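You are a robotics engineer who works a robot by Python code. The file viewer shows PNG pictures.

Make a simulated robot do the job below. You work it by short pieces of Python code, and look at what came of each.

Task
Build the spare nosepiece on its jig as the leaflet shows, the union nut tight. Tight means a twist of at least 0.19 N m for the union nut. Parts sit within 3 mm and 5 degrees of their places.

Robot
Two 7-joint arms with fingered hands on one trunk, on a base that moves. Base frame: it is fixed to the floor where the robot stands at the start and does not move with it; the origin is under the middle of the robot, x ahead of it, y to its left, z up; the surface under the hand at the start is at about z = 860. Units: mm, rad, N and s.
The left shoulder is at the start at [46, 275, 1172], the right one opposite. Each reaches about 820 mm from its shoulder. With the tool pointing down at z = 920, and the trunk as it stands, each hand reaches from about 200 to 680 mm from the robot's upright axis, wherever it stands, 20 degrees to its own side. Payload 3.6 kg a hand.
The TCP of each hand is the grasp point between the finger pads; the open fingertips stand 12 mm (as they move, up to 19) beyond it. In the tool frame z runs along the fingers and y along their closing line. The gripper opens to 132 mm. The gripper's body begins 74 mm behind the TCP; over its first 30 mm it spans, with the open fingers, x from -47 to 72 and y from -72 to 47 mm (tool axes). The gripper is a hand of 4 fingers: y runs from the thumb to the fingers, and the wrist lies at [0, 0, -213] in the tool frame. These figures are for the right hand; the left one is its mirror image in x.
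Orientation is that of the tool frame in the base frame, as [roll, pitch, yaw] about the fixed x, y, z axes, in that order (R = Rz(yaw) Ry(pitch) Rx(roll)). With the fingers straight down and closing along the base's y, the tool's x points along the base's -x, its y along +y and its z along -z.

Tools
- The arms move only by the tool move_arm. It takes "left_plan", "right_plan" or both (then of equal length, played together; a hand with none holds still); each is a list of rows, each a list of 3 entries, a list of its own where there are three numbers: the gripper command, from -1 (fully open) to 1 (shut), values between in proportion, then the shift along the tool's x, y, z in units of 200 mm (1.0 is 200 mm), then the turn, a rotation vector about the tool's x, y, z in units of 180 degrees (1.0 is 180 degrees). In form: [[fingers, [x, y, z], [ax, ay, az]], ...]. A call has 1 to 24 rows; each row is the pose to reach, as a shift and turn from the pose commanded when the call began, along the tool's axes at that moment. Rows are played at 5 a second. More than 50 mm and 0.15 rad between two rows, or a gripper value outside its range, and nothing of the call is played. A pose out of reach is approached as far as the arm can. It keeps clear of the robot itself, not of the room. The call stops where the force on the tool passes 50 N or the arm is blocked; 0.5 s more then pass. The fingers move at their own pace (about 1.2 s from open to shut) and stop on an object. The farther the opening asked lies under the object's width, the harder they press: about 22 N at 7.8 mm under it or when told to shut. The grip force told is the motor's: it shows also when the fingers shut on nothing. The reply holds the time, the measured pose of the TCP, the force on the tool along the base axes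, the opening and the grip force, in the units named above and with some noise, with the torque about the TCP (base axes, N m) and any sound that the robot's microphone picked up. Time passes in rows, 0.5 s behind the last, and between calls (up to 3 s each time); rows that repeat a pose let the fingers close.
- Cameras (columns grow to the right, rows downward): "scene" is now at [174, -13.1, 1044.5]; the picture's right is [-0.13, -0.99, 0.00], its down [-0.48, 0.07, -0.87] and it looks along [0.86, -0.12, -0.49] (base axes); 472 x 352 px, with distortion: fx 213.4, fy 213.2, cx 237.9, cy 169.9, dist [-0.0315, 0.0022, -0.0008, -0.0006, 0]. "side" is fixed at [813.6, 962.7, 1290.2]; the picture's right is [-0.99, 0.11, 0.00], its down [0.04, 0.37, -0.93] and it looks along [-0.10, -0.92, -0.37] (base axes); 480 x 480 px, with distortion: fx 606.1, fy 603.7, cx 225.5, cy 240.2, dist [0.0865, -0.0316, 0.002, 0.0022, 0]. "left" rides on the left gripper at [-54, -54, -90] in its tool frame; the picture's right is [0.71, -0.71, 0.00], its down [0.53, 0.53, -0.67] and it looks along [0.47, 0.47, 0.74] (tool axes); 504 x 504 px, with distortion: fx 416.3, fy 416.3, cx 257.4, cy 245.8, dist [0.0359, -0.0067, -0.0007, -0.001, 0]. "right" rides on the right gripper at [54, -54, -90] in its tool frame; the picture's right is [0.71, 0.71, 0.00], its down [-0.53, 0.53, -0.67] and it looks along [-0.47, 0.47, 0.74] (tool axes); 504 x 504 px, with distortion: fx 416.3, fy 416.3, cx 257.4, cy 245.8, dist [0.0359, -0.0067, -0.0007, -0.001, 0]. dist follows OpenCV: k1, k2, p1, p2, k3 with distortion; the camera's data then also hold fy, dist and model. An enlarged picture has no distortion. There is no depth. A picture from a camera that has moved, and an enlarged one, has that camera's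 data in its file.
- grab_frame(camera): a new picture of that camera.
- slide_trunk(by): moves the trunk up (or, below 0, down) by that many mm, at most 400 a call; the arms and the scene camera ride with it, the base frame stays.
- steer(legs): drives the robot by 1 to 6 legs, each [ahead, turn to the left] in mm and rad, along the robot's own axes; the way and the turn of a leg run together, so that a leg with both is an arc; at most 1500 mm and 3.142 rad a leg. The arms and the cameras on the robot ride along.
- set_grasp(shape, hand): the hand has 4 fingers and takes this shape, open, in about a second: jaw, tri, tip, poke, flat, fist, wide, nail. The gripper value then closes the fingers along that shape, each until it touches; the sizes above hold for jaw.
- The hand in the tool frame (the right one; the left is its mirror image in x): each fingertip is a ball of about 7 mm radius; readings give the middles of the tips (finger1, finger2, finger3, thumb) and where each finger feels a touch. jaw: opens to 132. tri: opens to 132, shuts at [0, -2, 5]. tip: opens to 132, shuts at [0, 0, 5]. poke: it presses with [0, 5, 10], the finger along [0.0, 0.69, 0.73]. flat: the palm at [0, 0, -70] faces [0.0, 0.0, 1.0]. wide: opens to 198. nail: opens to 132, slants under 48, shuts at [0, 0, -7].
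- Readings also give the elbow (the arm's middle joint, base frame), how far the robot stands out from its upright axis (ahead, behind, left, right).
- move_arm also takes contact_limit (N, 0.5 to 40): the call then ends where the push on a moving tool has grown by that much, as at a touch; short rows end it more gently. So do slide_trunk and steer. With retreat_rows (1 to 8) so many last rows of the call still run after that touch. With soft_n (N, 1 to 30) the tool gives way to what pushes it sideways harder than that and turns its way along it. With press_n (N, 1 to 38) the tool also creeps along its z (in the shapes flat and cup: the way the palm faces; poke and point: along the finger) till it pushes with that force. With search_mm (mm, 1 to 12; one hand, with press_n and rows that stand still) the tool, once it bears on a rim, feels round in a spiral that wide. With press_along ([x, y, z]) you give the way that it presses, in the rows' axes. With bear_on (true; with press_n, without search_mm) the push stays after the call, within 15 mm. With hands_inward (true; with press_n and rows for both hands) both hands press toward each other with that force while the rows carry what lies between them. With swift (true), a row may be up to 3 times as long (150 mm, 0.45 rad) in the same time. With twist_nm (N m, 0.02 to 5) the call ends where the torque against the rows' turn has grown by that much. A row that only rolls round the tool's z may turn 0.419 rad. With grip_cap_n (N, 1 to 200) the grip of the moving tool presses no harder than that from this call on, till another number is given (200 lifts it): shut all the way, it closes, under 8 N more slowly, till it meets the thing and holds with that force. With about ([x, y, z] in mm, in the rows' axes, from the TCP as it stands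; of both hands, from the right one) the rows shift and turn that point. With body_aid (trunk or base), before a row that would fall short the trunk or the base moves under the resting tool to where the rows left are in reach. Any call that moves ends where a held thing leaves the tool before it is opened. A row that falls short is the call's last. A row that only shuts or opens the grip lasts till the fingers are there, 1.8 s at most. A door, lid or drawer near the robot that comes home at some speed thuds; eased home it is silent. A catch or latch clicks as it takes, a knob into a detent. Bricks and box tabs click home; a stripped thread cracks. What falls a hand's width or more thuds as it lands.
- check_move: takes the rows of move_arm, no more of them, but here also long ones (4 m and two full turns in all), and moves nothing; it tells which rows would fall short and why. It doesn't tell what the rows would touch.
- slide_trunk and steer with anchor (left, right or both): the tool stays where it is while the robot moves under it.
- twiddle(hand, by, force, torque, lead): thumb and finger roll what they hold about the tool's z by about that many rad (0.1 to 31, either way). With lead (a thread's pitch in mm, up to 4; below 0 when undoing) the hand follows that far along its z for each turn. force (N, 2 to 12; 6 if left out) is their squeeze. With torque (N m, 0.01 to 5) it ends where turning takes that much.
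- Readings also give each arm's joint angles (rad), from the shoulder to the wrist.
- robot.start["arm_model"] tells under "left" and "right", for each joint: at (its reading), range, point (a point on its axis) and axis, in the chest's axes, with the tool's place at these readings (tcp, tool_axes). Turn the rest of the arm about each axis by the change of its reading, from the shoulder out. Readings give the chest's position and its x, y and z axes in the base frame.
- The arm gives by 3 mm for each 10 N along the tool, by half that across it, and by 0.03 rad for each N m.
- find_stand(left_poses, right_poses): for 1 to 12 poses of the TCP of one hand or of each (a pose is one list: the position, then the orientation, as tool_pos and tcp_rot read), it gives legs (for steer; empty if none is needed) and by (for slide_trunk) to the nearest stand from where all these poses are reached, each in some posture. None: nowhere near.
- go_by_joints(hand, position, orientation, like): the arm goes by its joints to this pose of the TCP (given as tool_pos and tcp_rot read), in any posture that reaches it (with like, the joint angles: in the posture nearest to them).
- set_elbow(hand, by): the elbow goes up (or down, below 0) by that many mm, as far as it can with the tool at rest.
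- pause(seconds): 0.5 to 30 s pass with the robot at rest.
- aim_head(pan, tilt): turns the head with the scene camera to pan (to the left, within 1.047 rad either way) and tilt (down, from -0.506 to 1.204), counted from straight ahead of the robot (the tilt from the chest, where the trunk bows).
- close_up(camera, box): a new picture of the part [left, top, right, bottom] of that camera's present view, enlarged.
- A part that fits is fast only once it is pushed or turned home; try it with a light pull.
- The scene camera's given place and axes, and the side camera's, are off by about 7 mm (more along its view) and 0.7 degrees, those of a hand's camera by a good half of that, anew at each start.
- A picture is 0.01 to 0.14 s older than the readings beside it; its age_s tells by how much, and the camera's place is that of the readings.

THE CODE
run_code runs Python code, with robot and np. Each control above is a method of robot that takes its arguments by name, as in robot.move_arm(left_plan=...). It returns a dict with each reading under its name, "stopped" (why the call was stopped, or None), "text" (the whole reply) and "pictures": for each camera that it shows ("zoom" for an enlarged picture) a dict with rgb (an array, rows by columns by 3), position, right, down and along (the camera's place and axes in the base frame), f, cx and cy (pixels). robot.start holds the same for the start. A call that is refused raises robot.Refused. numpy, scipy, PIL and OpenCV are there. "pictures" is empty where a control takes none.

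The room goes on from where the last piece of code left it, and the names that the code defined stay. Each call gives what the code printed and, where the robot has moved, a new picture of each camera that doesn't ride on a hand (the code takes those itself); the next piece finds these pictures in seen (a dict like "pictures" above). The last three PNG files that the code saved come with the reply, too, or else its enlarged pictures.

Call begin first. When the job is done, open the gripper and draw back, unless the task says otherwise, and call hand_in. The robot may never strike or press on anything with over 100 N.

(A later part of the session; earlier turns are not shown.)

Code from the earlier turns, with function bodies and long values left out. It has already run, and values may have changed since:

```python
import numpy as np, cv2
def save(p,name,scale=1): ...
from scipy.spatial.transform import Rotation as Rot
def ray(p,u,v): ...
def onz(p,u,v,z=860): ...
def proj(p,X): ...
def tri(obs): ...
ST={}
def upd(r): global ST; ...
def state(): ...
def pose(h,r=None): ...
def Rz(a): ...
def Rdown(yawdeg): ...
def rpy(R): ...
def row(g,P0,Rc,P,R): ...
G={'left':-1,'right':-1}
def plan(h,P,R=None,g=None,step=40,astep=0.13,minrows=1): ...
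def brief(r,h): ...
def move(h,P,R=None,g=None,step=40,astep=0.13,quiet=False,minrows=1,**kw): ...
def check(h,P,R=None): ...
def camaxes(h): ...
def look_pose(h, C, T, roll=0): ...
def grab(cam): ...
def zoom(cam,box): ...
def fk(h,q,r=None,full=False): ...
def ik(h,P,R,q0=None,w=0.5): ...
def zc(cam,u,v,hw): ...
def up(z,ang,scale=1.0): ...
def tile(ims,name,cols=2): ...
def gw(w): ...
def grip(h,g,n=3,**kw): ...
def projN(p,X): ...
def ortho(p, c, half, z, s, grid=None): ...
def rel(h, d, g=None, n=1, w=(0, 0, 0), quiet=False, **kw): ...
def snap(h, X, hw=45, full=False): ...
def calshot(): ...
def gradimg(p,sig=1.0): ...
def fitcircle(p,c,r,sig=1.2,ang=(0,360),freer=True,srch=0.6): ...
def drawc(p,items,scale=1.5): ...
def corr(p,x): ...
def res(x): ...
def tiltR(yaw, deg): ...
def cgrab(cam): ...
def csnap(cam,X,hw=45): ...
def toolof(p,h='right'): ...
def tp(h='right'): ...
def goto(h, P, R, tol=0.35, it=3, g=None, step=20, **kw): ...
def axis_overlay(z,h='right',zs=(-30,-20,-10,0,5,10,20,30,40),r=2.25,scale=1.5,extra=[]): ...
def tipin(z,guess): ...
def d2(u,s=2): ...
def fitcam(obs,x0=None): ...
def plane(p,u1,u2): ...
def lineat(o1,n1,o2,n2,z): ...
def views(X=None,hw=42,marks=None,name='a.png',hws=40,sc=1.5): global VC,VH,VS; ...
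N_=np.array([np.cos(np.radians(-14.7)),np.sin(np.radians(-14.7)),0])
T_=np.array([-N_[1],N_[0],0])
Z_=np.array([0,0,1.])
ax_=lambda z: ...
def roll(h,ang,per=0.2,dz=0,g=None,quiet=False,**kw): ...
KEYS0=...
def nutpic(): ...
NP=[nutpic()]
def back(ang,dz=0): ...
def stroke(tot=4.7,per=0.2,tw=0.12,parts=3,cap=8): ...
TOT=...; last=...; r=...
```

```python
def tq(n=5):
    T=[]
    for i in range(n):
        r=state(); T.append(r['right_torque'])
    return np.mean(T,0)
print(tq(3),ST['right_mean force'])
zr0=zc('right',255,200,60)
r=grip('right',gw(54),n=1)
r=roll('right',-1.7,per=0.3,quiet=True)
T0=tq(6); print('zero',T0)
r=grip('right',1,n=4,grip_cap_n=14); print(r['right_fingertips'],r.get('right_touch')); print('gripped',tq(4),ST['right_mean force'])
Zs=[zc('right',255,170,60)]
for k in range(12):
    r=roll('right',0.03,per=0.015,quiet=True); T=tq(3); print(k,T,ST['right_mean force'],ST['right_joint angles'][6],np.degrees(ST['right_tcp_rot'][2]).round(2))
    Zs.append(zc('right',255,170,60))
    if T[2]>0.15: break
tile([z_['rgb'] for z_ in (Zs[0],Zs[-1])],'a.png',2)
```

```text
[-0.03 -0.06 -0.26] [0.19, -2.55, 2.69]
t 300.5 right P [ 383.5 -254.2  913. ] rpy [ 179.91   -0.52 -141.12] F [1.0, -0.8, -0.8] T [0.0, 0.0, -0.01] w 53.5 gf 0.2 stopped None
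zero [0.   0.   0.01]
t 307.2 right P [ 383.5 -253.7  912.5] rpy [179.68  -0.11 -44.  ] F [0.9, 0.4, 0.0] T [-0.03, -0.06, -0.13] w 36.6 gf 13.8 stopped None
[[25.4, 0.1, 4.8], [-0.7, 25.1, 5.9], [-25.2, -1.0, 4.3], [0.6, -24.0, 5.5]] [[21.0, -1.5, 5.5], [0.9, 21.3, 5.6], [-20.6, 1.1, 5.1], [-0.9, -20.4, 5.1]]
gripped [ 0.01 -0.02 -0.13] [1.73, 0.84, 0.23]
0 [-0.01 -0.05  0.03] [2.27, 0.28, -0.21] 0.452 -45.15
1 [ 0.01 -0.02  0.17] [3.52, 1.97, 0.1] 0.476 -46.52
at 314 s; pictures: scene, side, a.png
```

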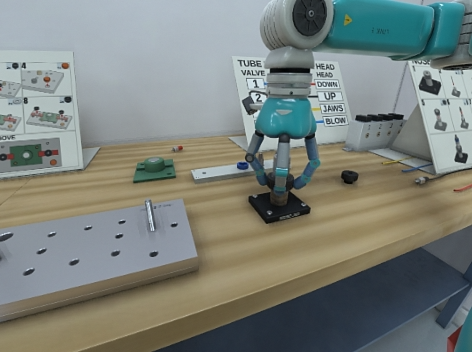

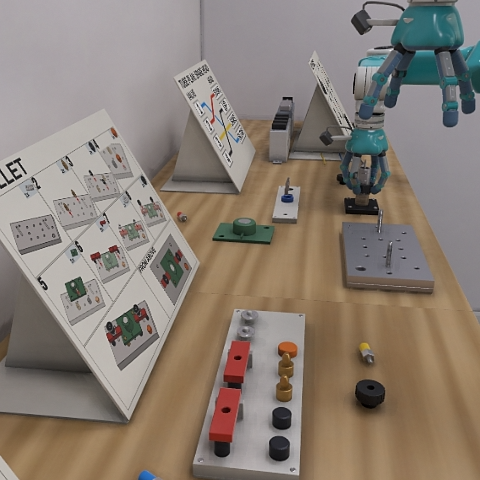

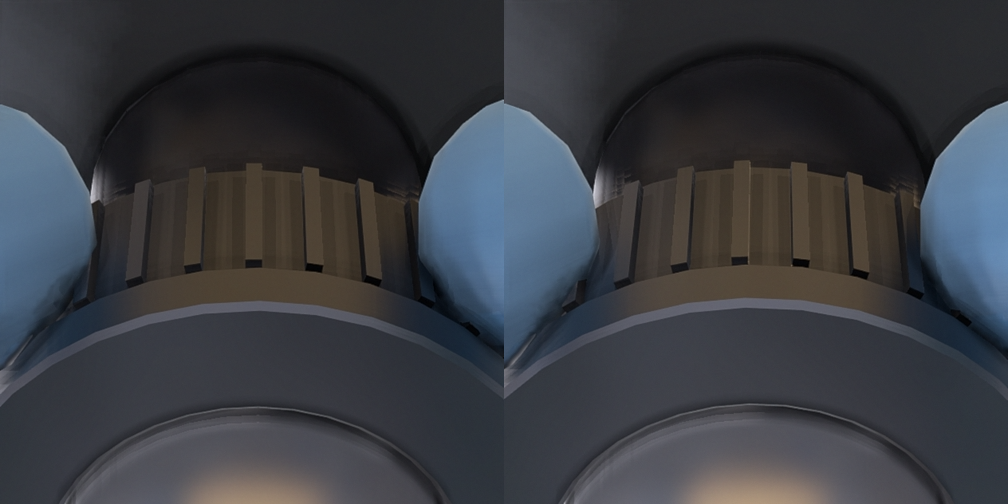

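```python
for k in range(10):
    r=roll('right',0.012,per=0.012,quiet=True); T=tq(4); print(k,T.round(3).tolist(),ST['right_mean force'],ST['right_joint angles'][6],np.degrees(ST['right_tcp_rot'][2]).round(2))
    Zs.append(zc('right',255,170,60))
    if T[2]>0.265: break
print(tq(6).round(3).tolist())
tile([z_['rgb'] for z_ in (Zs[2],Zs[-1])],'a.png',2)
print(ST['text'])
```

```text
0 [0.002, -0.03, 0.238] [1.96, 0.73, -0.14] 0.487 -47.15
1 [0.01, -0.022, 0.27] [2.29, 0.56, -0.11] 0.501 -47.96
[0.042, -0.007, 0.277]
time: 322.1
left_tool_pos: [471.9, 177.6, 1151.1]
left_tcp_rot: [3.139, -0.002, -3.009]
left_contact_force: [0.5, -0.2, 0.6]
left_mean force: [-0.17, -0.13, -0.11]
left_torque: [0.01, 0.03, -0.04]
left_grip_width: 131.8
left_grasp_force: 0.1
left_shape: jaw
left_fingertips: [[-73.2, 0.2, 5.4], [-0.3, 72.3, 5.1], [72.9, -0.4, 4.3], [-0.2, -72.9, 4.9]]
left_joint angles: [1.81, 0.661, -1.082, 1.367, -1.325, 1.887, -0.412]
left_elbow: [304.1, 395.1, 1269.1]
right_tool_pos: [383.4, -253.6, 912.5]
right_tcp_rot: [3.137, 0.003, -0.837]
right_contact_force: [1.9, 1.0, -0.6]
right_mean force: [2.39, 0.94, -0.03]
right_torque: [0.09, 0.0, 0.22]
right_grip_width: 36.3
right_grasp_force: 13.5
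right_shape: jaw
right_fingertips: [[24.9, -0.1, 4.0], [-0.7, 25.1, 5.9], [-24.3, -0.5, 3.9], [0.6, -24.0, 5.5]]
right_touch: [[20.9, 0.5, 4.3], [-0.3, 20.6, 5.0], [-20.1, 0.5, 4.6], [-0.2, -20.3, 5.0]]
right_joint angles: [0.789, 1.375, -0.785, 2.327, -1.665, 1.573, 0.503]
right_elbow: [260.0, -518.0, 1130.8]
trunk travel left (down, up): [-425.0, 251.0]
robot x, y, heading: [14.7, 21.6, 0.134]
stands out: [555.0, 260.0, 403.0, 628.0]
chest position: [22.1, 21.6, 1147.9]
chest axes: [[0.9907, 0.1324, -0.0298], [-0.1325, 0.9912, 0.0], [0.0296, 0.004, 0.9996]]
head pan, tilt: [-0.75, 0.4]
at 322 s; pictures: scene, side, a.png
```

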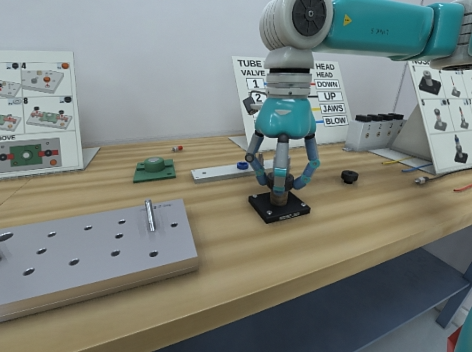

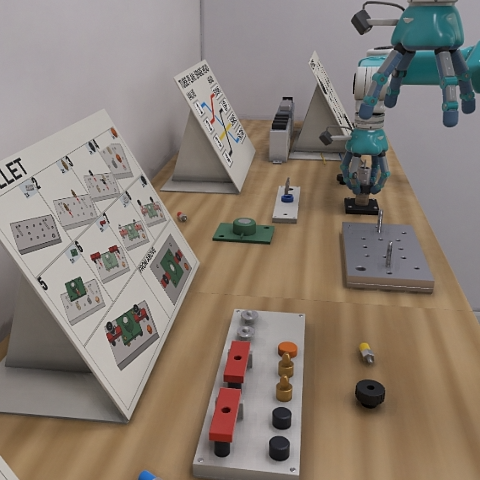

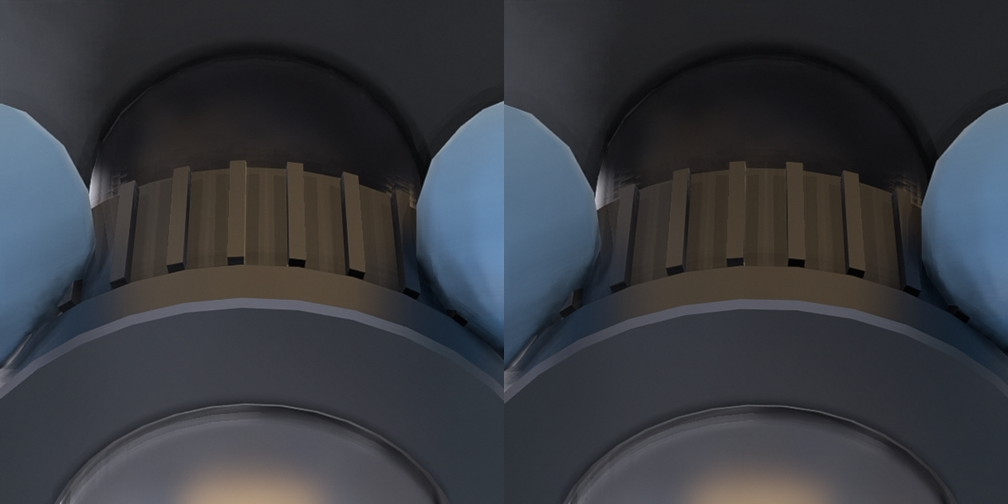

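```python
for k in range(3):
    r=roll('right',0.012,per=0.012,quiet=True); T=tq(6); print(k,T.round(3).tolist(),ST['right_mean force'],np.degrees(ST['right_tcp_rot'][2]).round(2))
    if T[2]>0.295: break
r=grip('right',gw(56),n=2); print(tq(4))
r=rel('right',95*Z_,n=8)
r=move('right',[440,-290,1030],Rdown(180),step=25)
print(r['right_joint angles'])
zc_=csnap('scene',ax_(920),40); save(drawc(zc_,[(ax_(918.8),20),(ax_(903.3),20)],2),'a.png')
save(csnap('side',ax_(920),40),'b.png',2)
```

```text
0 [-0.012, -0.012, 0.28] [3.04, 2.23, 0.11] -48.41
1 [0.017, -0.048, 0.297] [3.84, 2.37, -0.02] -49.27
t 332.0 right P [ 383. -253.  912.] rpy [179.56   0.06 -48.76] F [-0.6, 0.0, 0.2] T [0.01, 0.04, -0.02] w 55.5 gf 0.1 stopped None
[-0.01  0.01  0.01]
t 336.1 right P [ 381.6 -253.8 1006.9] rpy [179.56   0.17 -49.79] F [0.3, -0.3, 0.0] T [0.03, -0.01, -0.02] w 55.1 gf 0.3 stopped None
t 338.0 right P [ 440.8 -290.2 1030.9] rpy [179.79   0.11   0.  ] F [-1.4, 0.0, 0.2] T [-0.04, 0.03, 0.0] w 55.1 gf 0.1 stopped None
[0.967, 1.424, -0.616, 2.07, -1.422, 1.794, -0.557]
at 338 s; pictures: scene, side, a.png, b.png
```

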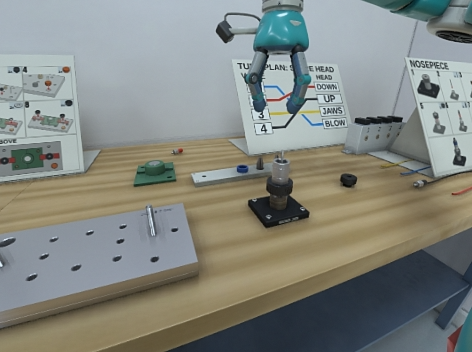

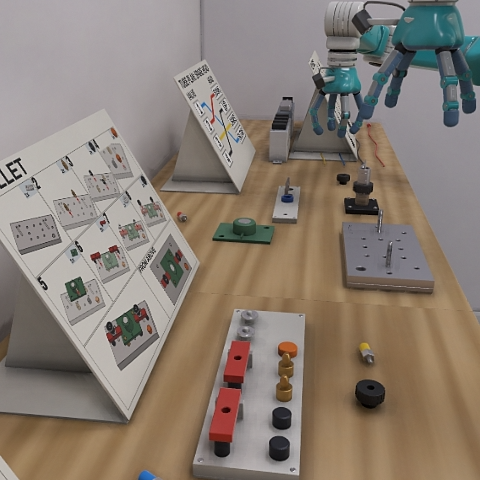

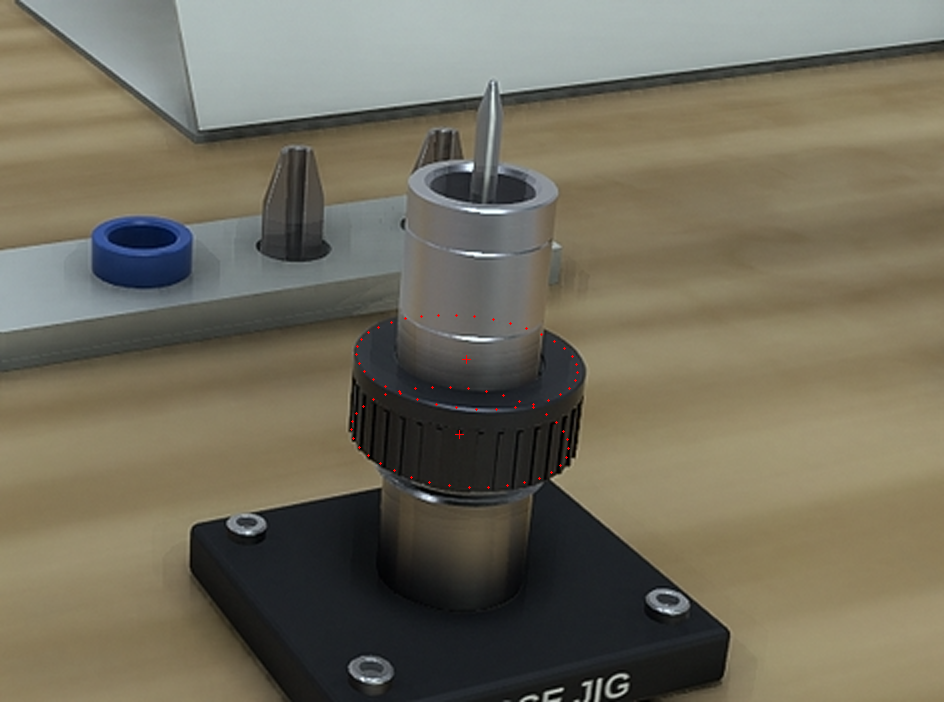

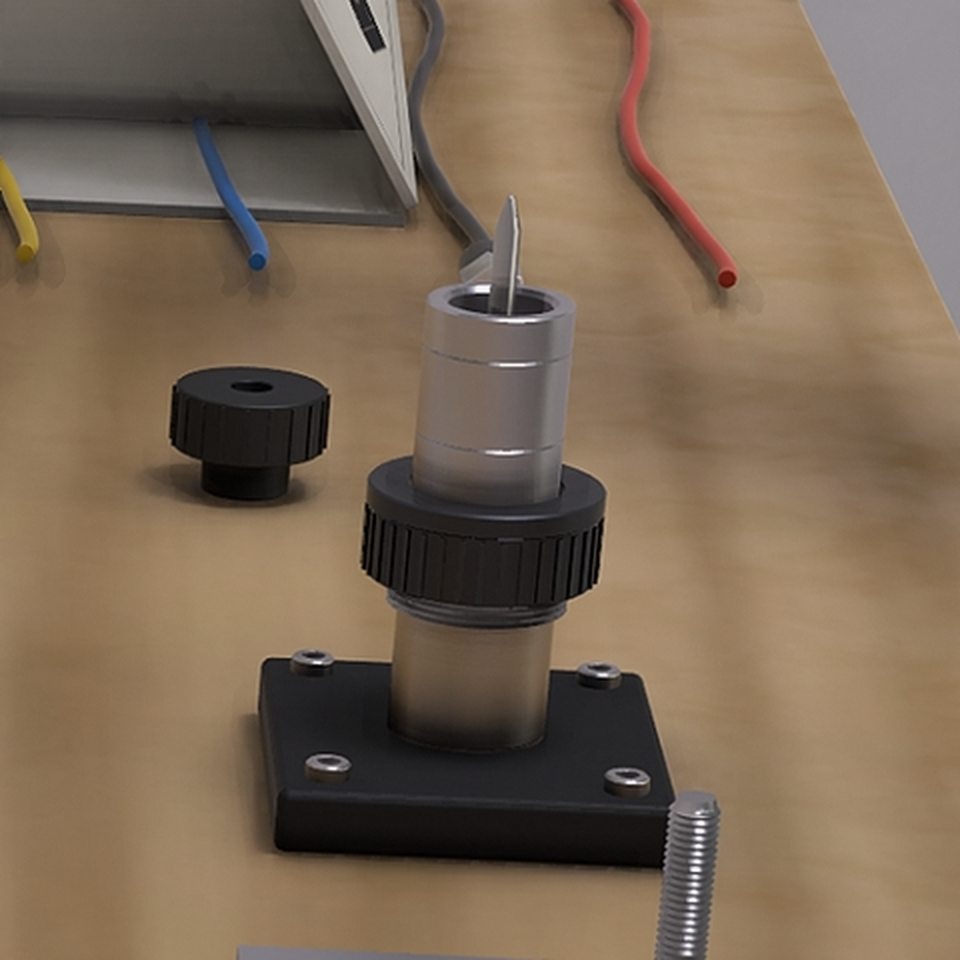

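```python
print(ST['right_elbow'])
r=upd(robot.set_elbow(hand='right',by=90)); print(r['right_elbow'],r['right_joint angles'],r['stopped'])
Jw1=np.array([560.35,-206.95,873])-3*44.2*T_; Jw2=Jw1-44.2*T_; print(Jw1,Jw2)
Jm=(Jw1+Jw2)/2
r=move('right',Jm+[0,0,110],Rdown(210.3),g=gw(80),step=25)
JA=csnap('right',Jm+[0,0,15],100)
r=move('right',Jm+[0,0,85],Rdown(285),step=25); print(r['right_joint angles'])
JB=csnap('right',Jm+[0,0,15],100)
JS=csnap('side',Jm+[0,0,15],40); JC=csnap('scene',Jm+[0,0,15],30)
save(JA,'a.png',2); save(JB,'b.png',2); save(JC,'c.png',2)
```

```text
[266.3, -514.2, 1178.1]
[248.0, -503.6, 1266.1] [1.649, 1.593, -1.482, 2.091, -1.286, 1.468, -0.625] None
[ 526.7  -335.21  873.  ] [ 515.49 -377.96  873.  ]
t 341.1 right P [ 521.2 -356.7  983.7] rpy [179.74  -0.06  30.25] F [0.1, 0.0, -0.6] T [-0.02, -0.01, 0.0] w 79.3 gf 0.1 stopped None
t 343.6 right P [ 521.  -356.6  956.4] rpy [179.79  -0.46 105.54] F [-0.1, 0.0, 0.1] T [0.0, 0.05, -0.03] w 79.3 gf 0.1 stopped None
[1.384, 1.497, -1.449, 1.724, -1.389, 1.353, -2.782]
at 344 s; pictures: scene, side, a.png, b.png, c.png
```

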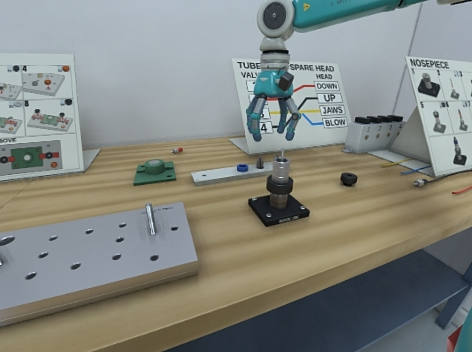

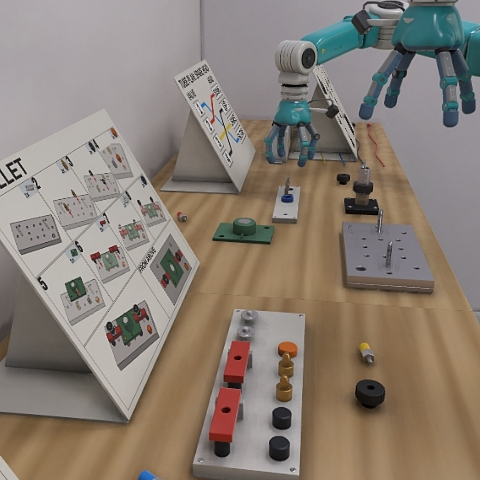

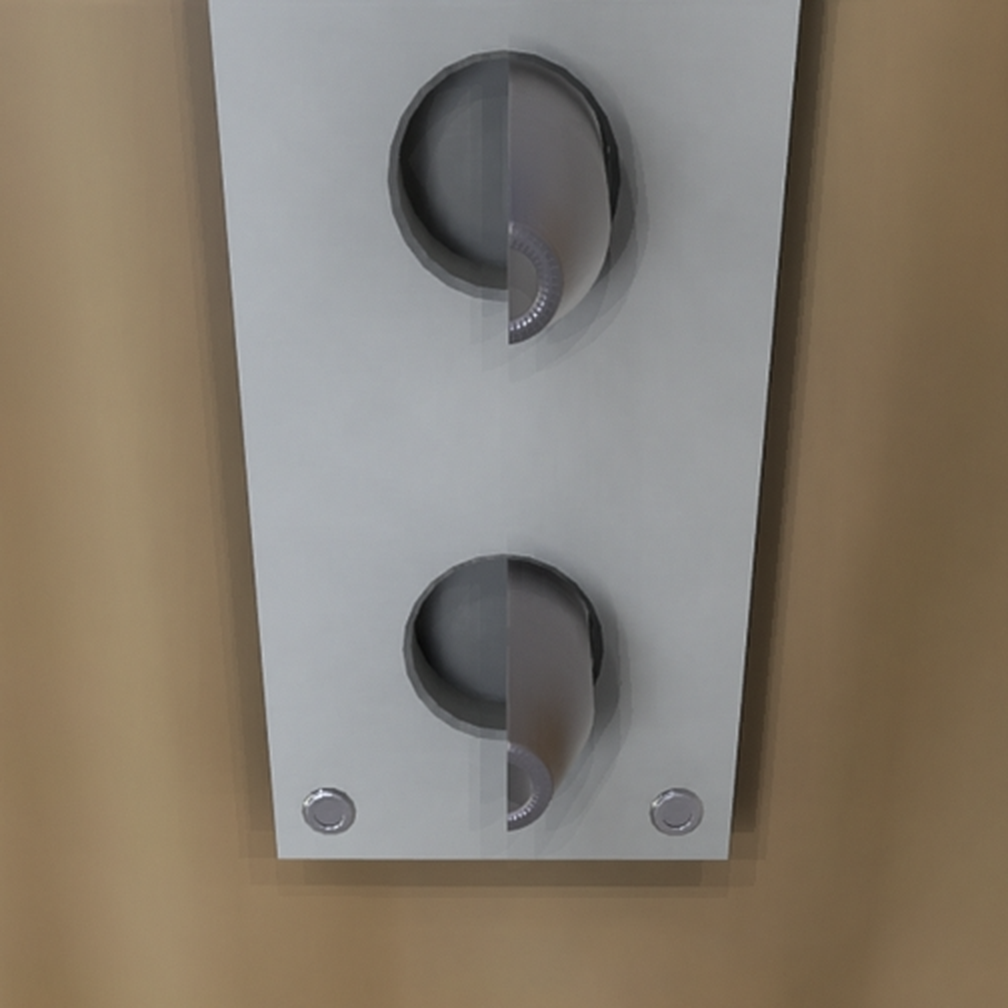

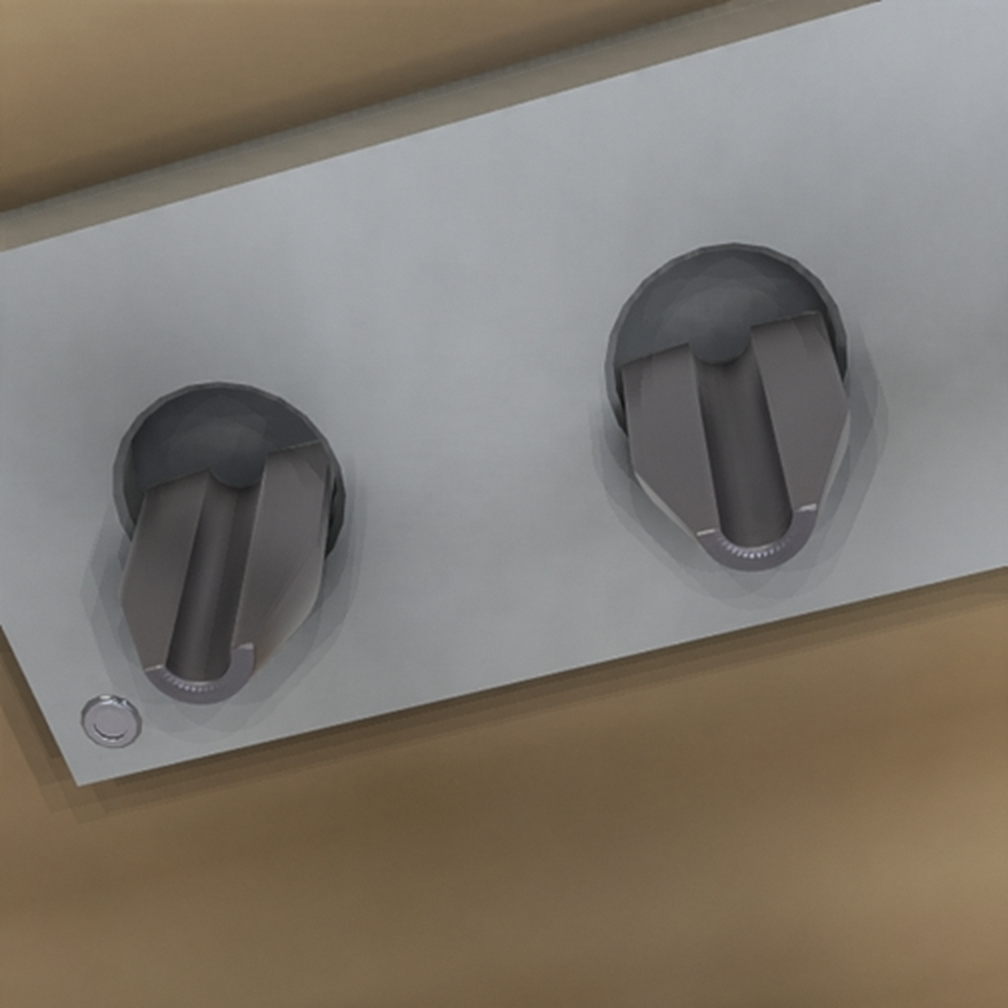

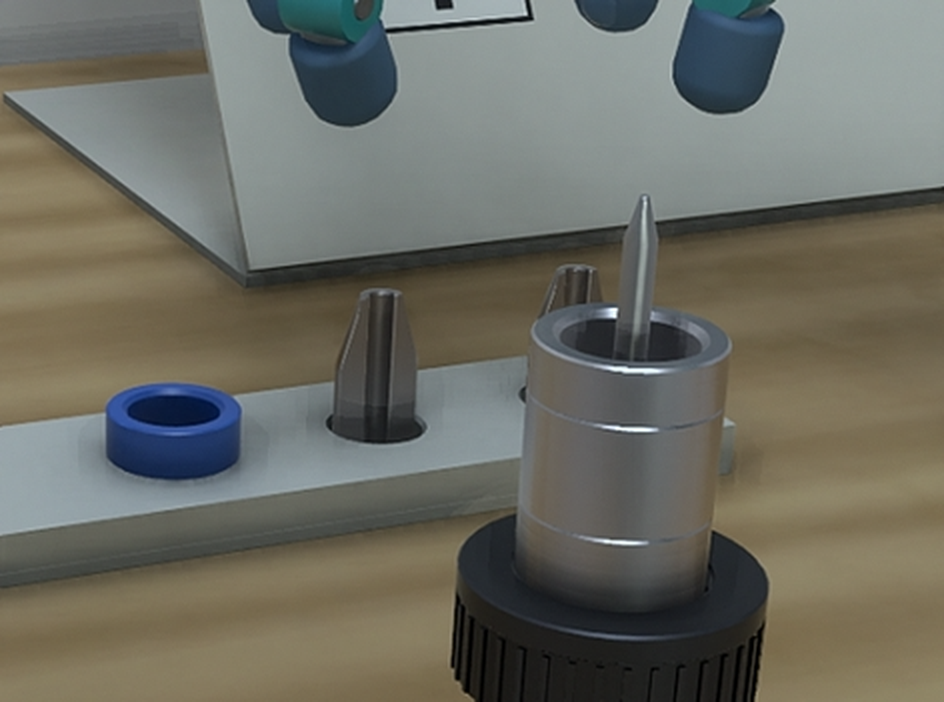

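```python
def nt(X): X=np.array(X,float); return np.array([X@N_,X@T_,X[2]])
c1=[tri([(JA,*d2(a)),(JB,*d2(b))]) for a,b in (((509,221),(816,506)),((509,344),(697,534)),((508,742),(254,645)),((508,831),(146,669)))]
for c in c1: print(c, nt(c[0]))
pk=[tri([(JA,*d2(a)),(JB,*d2(b))]) for a,b in (((505,177),(726,360)),((504,648),(229,497)))]
for c in pk: print('pocket',c,nt(c[0]))
def onn(p,u,n0):
    o,d=ray(p,*u); return o+d*(n0-o@N_)/(d@N_)
n0=np.mean([c[0]@N_ for c in c1[:2]])
for u in ((621,364),(819,313),(636,477),(849,415),(690,344),(750,327),(697,534),(816,506)): print(u,nt(onn(JB,d2(u),n0)))
r=move('right',[500,-300,1040],Rdown(255.3),step=25)
r=upd(robot.set_grasp(shape='tip',hand='right')); print(r['right_fingertips'],r['right_grip_width']); G['right']=-1
r=grip('right',gw(26)); print(r['right_fingertips'])
P,R=tp()
save(csnap('scene',P+[0,0,20],70),'a.png',2); save(csnap('side',P+[0,0,20],70),'b.png',2); save(cgrab('right'),'c.png',1.5)
```

```text
(array([ 527.84, -333.23,  899.89]), [0.43, 0.43]) [ 595.12 -188.38  899.89]
(array([ 525.56, -342.07,  899.89]), [0.35, 0.35]) [ 595.16 -197.51  899.89]
(array([ 516.87, -376.26,  900.18]), [0.47, 0.47]) [ 595.43 -232.79  900.18]
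(array([ 514.55, -385.08,  900.15]), [0.3, 0.3]) [ 595.43 -241.91  900.15]
pocket (array([ 526.39, -337.56,  871.18]), [0.2, 0.2]) [ 594.82 -192.93  871.18]
pocket (array([ 515.46, -380.76,  872.41]), [0.54, 0.54]) [ 595.21 -237.5   872.41]
(621, 364) [ 595.14 -202.08  866.13]
(819, 313) [ 595.14 -184.52  865.89]
(636, 477) [ 595.14 -201.88  888.54]
(849, 415) [ 595.14 -184.54  886.75]
(690, 344) [ 595.14 -195.87  865.57]
(750, 327) [ 595.14 -190.51  865.18]
(697, 534) [ 595.14 -197.78  900.37]
(816, 506) [ 595.14 -188.74  900.4 ]
t 345.1 right P [ 498.9 -300.9 1040. ] rpy [-179.97    0.06   74.83] F [-0.5, 0.9, -0.2] T [0.01, -0.01, -0.03] w 79.3 gf 0.0 stopped None
[[91.2, -0.6, -5.5], [-0.8, 71.6, 5.9], [-92.2, -0.5, -6.6], [-0.5, -72.4, 4.7]] 129.1
t 348.9 right P [ 498.9 -301.  1039.8] rpy [179.97   0.    75.06] F [0.2, 0.7, 0.2] T [0.0, -0.01, 0.03] w 25.8 gf 0.1 stopped None
[[93.1, 0.1, -7.5], [0.6, 18.8, 5.3], [-92.2, -0.5, -6.6], [-0.2, -19.3, 5.1]]
at 349 s; pictures: scene, side, a.png, b.png, c.png
```

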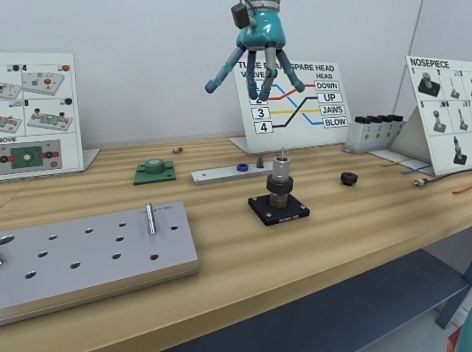

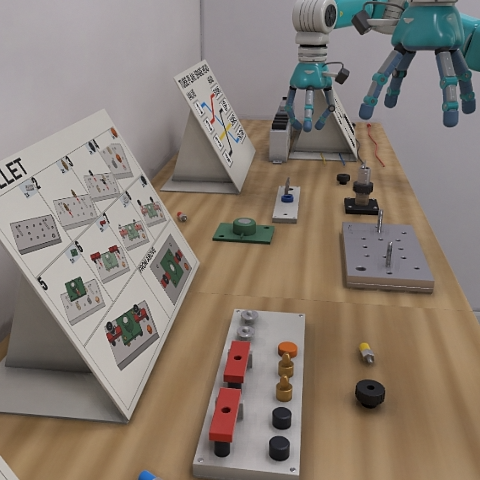

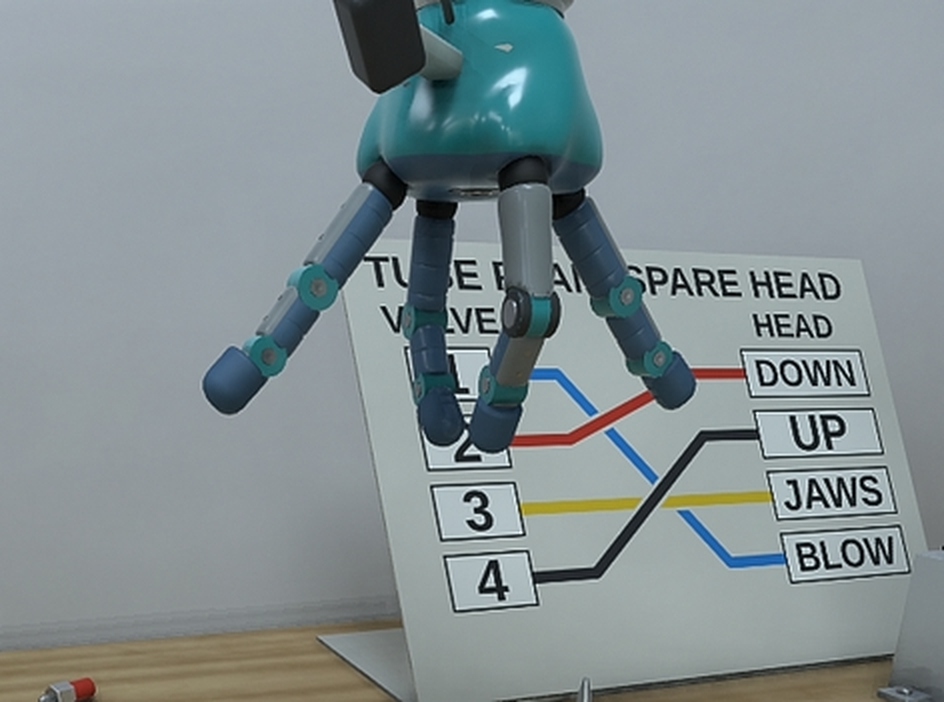

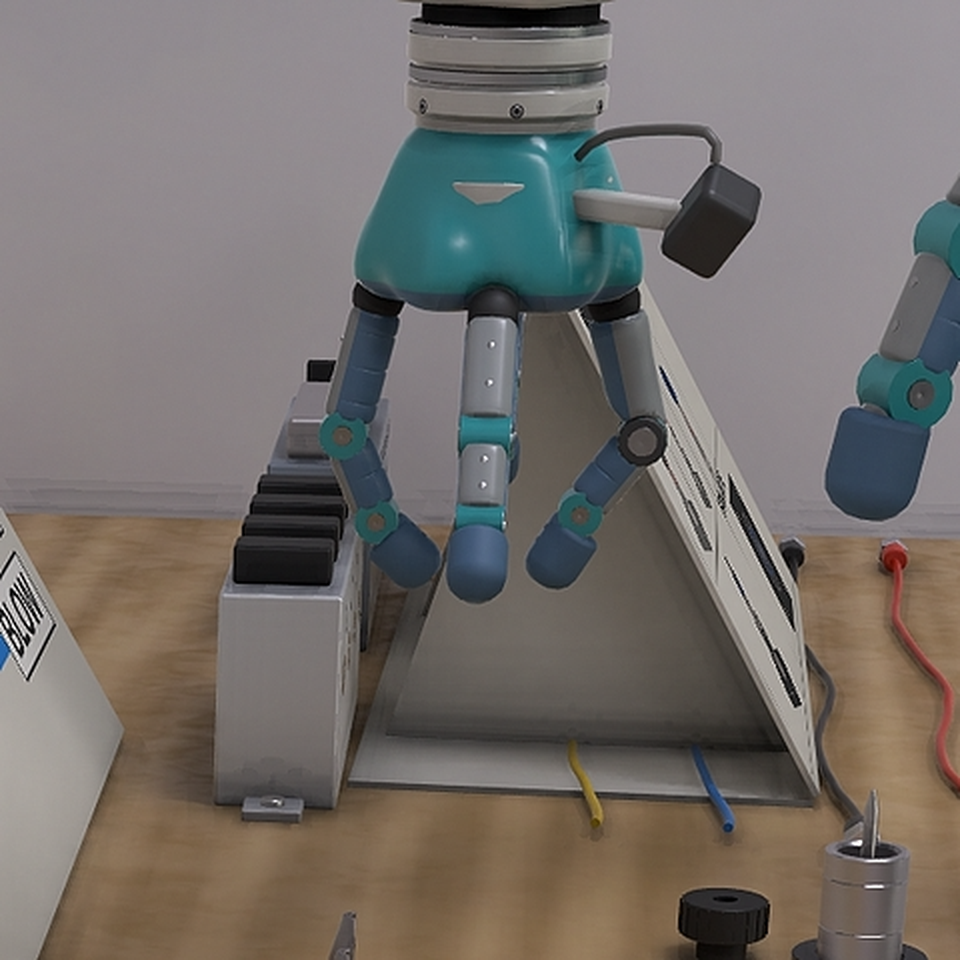

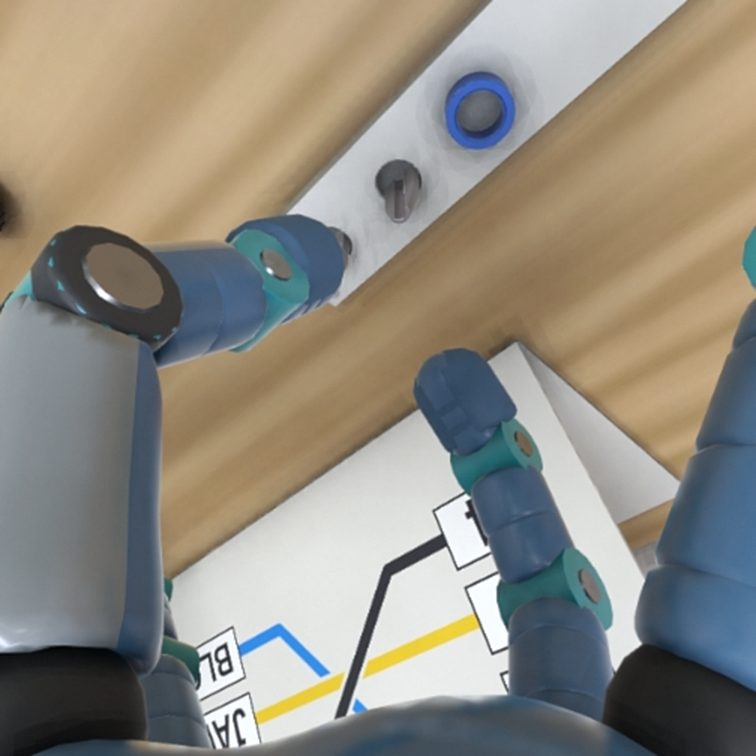

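```python
def W(n,t,z): return n*N_+t*T_+z*Z_
def jawpts(c,back,z0,R=None):
    # wire model: c = axis point at the flat face, back = unit dir of the curved side, z0 = bottom height
    back=np.array(back,float); s_=np.cross(Z_,back); a=np.linspace(-np.pi/2,np.pi/2,19); pts=[]
    for zz,rr in ((0,8.7),(22,8.7),(34.5,4.55),(34.5,2.65),(0,2.65)):
        pts+= [rr*(np.cos(x)*back+np.sin(x)*s_)+zz*Z_ for x in a]
    for sg in (-1,1):
        pts+=[sg*8.7*s_+zz*Z_ for zz in np.linspace(0,22,12)]+[sg*(8.7-4.15*f)*s_+(22+12.5*f)*Z_ for f in np.linspace(0,1,8)]
    return np.array(pts)+np.array([c[0],c[1],z0])
def drawp(p,sets,scale=2):
    im=cv2.resize(p['rgb'],None,fx=scale,fy=scale,interpolation=cv2.INTER_CUBIC)
    for pts,col in sets:
        for q_ in (projN(p,pts)+.5)*scale-.5: cv2.circle(im,(int(round(q_[0])),int(round(q_[1]))),1,col,-1)
    return im
Rj=Rdown(-14.7)
jw=[W(595.2,-193,865.7),W(595.3,-237.4,865.7)]
r=move('right',[520,-325,1040],Rdown(120),step=25,quiet=True)
r=move('right',W(598.4,-192.5,1000),Rj,g=gw(23),step=25,quiet=True); print(r['right_joint angles'])
r=move('right',W(598.4,-192.5,925),Rj,step=15); print(r['right_fingertips'],r['right_joint angles'],r['right_elbow'])
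P,R=tp(); print(nt(P))
VH=csnap('right',jw[0]+[0,0,25],90)
axl=np.array([P+R@[0,0,s_] for s_ in np.arange(0,42,2.)])
save(drawp(VH,[(jawpts(jw[0],N_,865.7),(255,0,0)),(axl,(0,255,0))]),'a.png')
VC=csnap('scene',jw[0]+[0,0,35],30); save(drawp(VC,[(jawpts(jw[0],N_,865.7),(255,0,0)),(axl,(0,255,0))]),'b.png')
VS=csnap('side',jw[0]+[0,0,35],40); save(drawp(VS,[(axl,(0,255,0))]),'c.png')
```

```text
[1.7, 1.456, -1.735, 1.681, -1.271, 1.351, 2.452]
t 359.0 right P [ 528.9 -338.5  922.4] rpy [-179.98    0.    165.41] F [-0.7, -0.3, -0.3] T [0.0, 0.0, -0.03] w 23.4 gf 0.1 stopped None
[[91.8, 0.0, -5.5], [0.0, 18.5, 4.4], [-92.2, -0.5, -6.6], [0.1, -17.4, 5.0]] [1.555, 1.405, -1.766, 1.689, -1.349, 1.183, 2.477] [297.4, -480.8, 1240.8]
[ 597.63 -194.26  925.27]
at 359 s; pictures: scene, side, a.png, b.png, c.png
```

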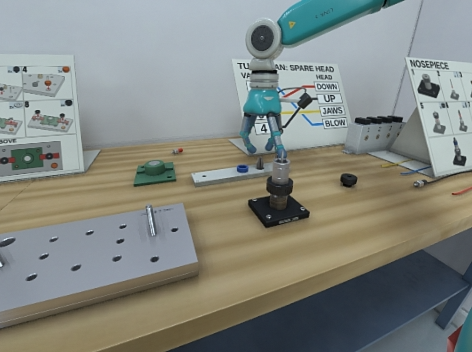

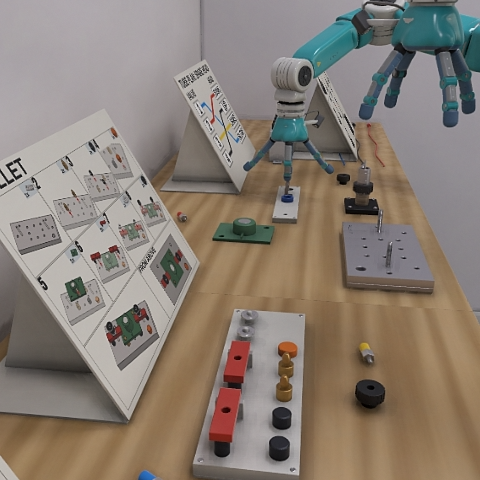

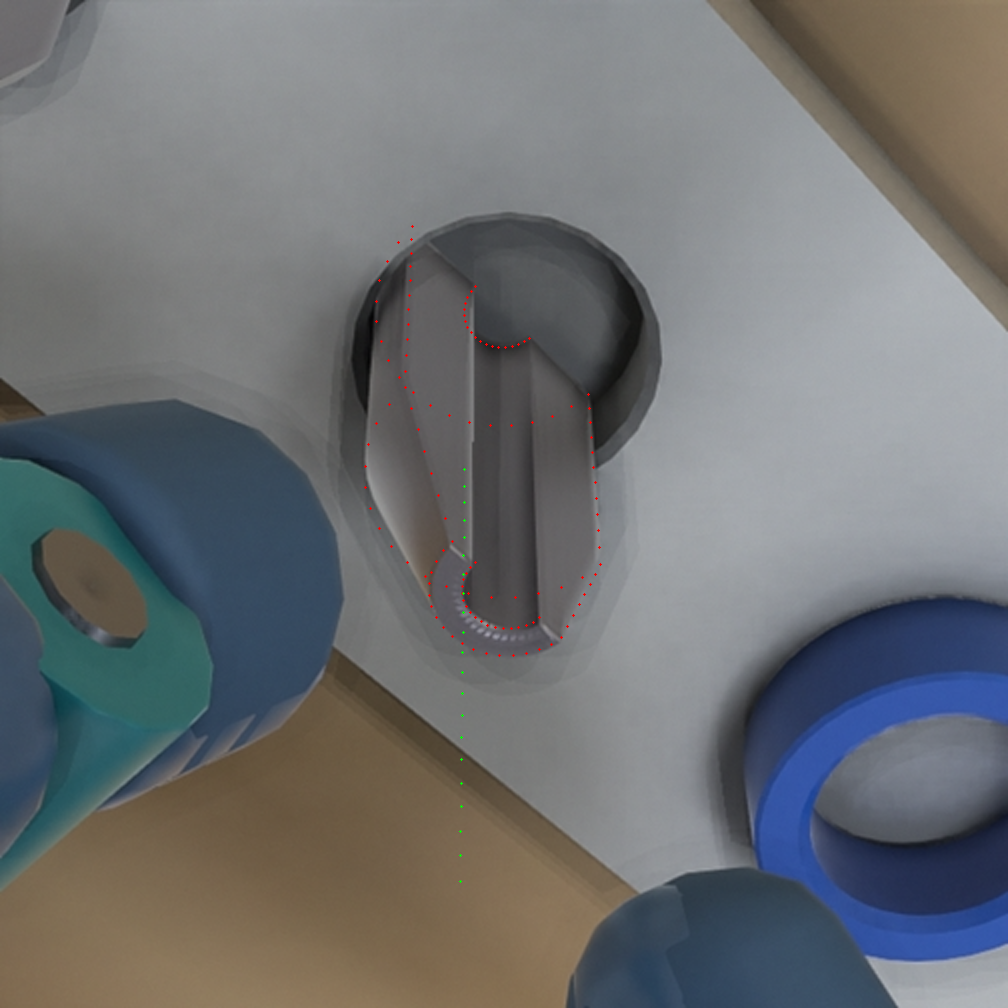

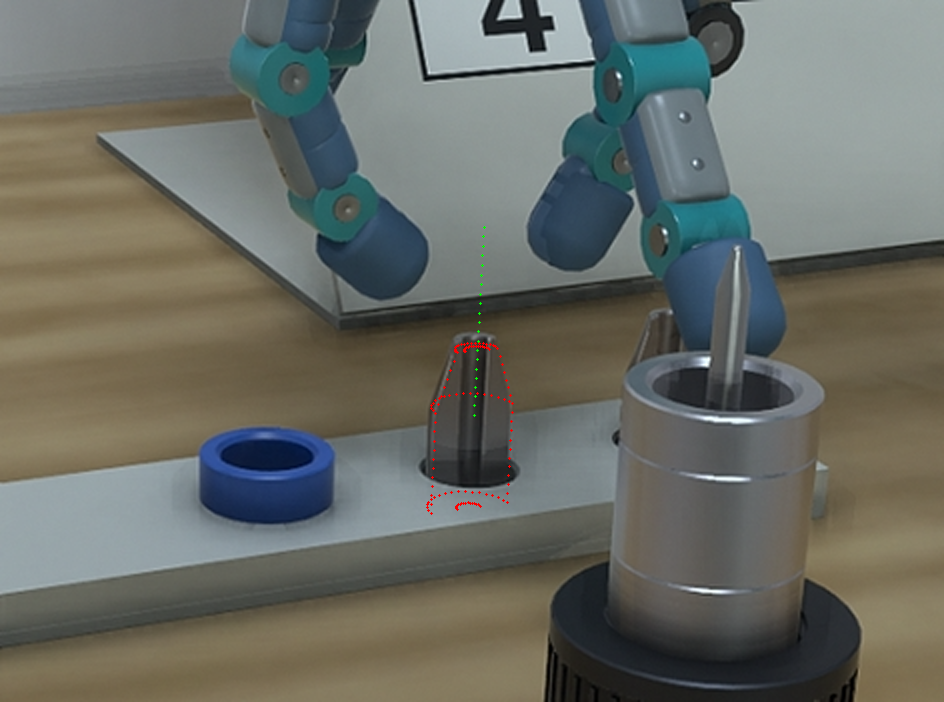

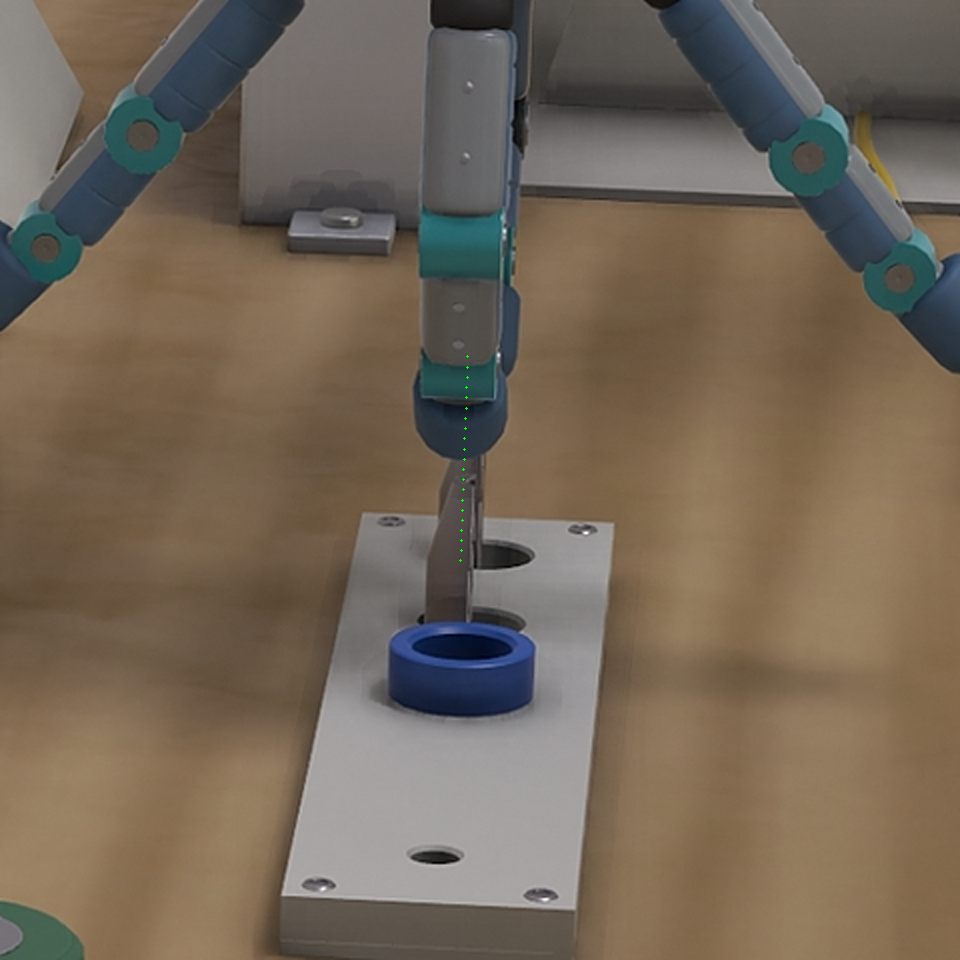

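```python
def jawviews(sets,X,hwh=90):
    global VH,VC,VS
    P,R=tp(); print('hand nt',nt(P),np.degrees(Rot.from_matrix(R@Rdown(np.degrees(np.arctan2(R[1,1],R[0,1]))-90).T).as_rotvec()),'yaw',np.degrees(np.arctan2(R[1,1],R[0,1]))-90)
    axl=np.array([P+R@[0,0,s_] for s_ in np.arange(-11,26,2.)]+[P+R@[0,s_,5] for s_ in np.arange(-12,13,1.)])
    ss=[(s_,(255,0,0)) for s_ in sets]+[(axl,(0,255,0))]
    VH=csnap('right',X,hwh); VC=csnap('scene',X,30); VS=csnap('side',X,40)
    save(drawp(VH,ss),'a.png'); save(drawp(VC,ss),'b.png'); save(drawp(VS,ss),'c.png')
r=rel('right',W(0.6,1.5,-18),n=6,contact_limit=2); print(nt(tp()[0]))
r=rel('right',W(0,0,-17.5),n=10,contact_limit=2)
jawviews([jawpts(jw[0],N_,865.7),jawpts(jw[1],N_,865.7)],jw[0]+[0,0,22]-10*T_,120)
```

```text
t 360.5 right P [ 528.2 -339.2  905.6] rpy [-179.98   -0.11  165.3 ] F [-0.1, 1.1, 0.2] T [0.0, 0.02, -0.01] w 23.4 gf 0.1 stopped None
[ 598.41 -191.49  906.8 ]
t 362.9 right P [ 529.  -337.6  887.1] rpy [-179.98    0.    165.41] F [0.2, -0.4, 0.1] T [0.02, -0.01, 0.02] w 23.4 gf 0.0 stopped None
hand nt [ 599.49 -193.47  888.45] [0.06 0.16 0.  ] yaw -14.686773021353432
at 363 s; pictures: scene, side, a.png, b.png, c.png
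```

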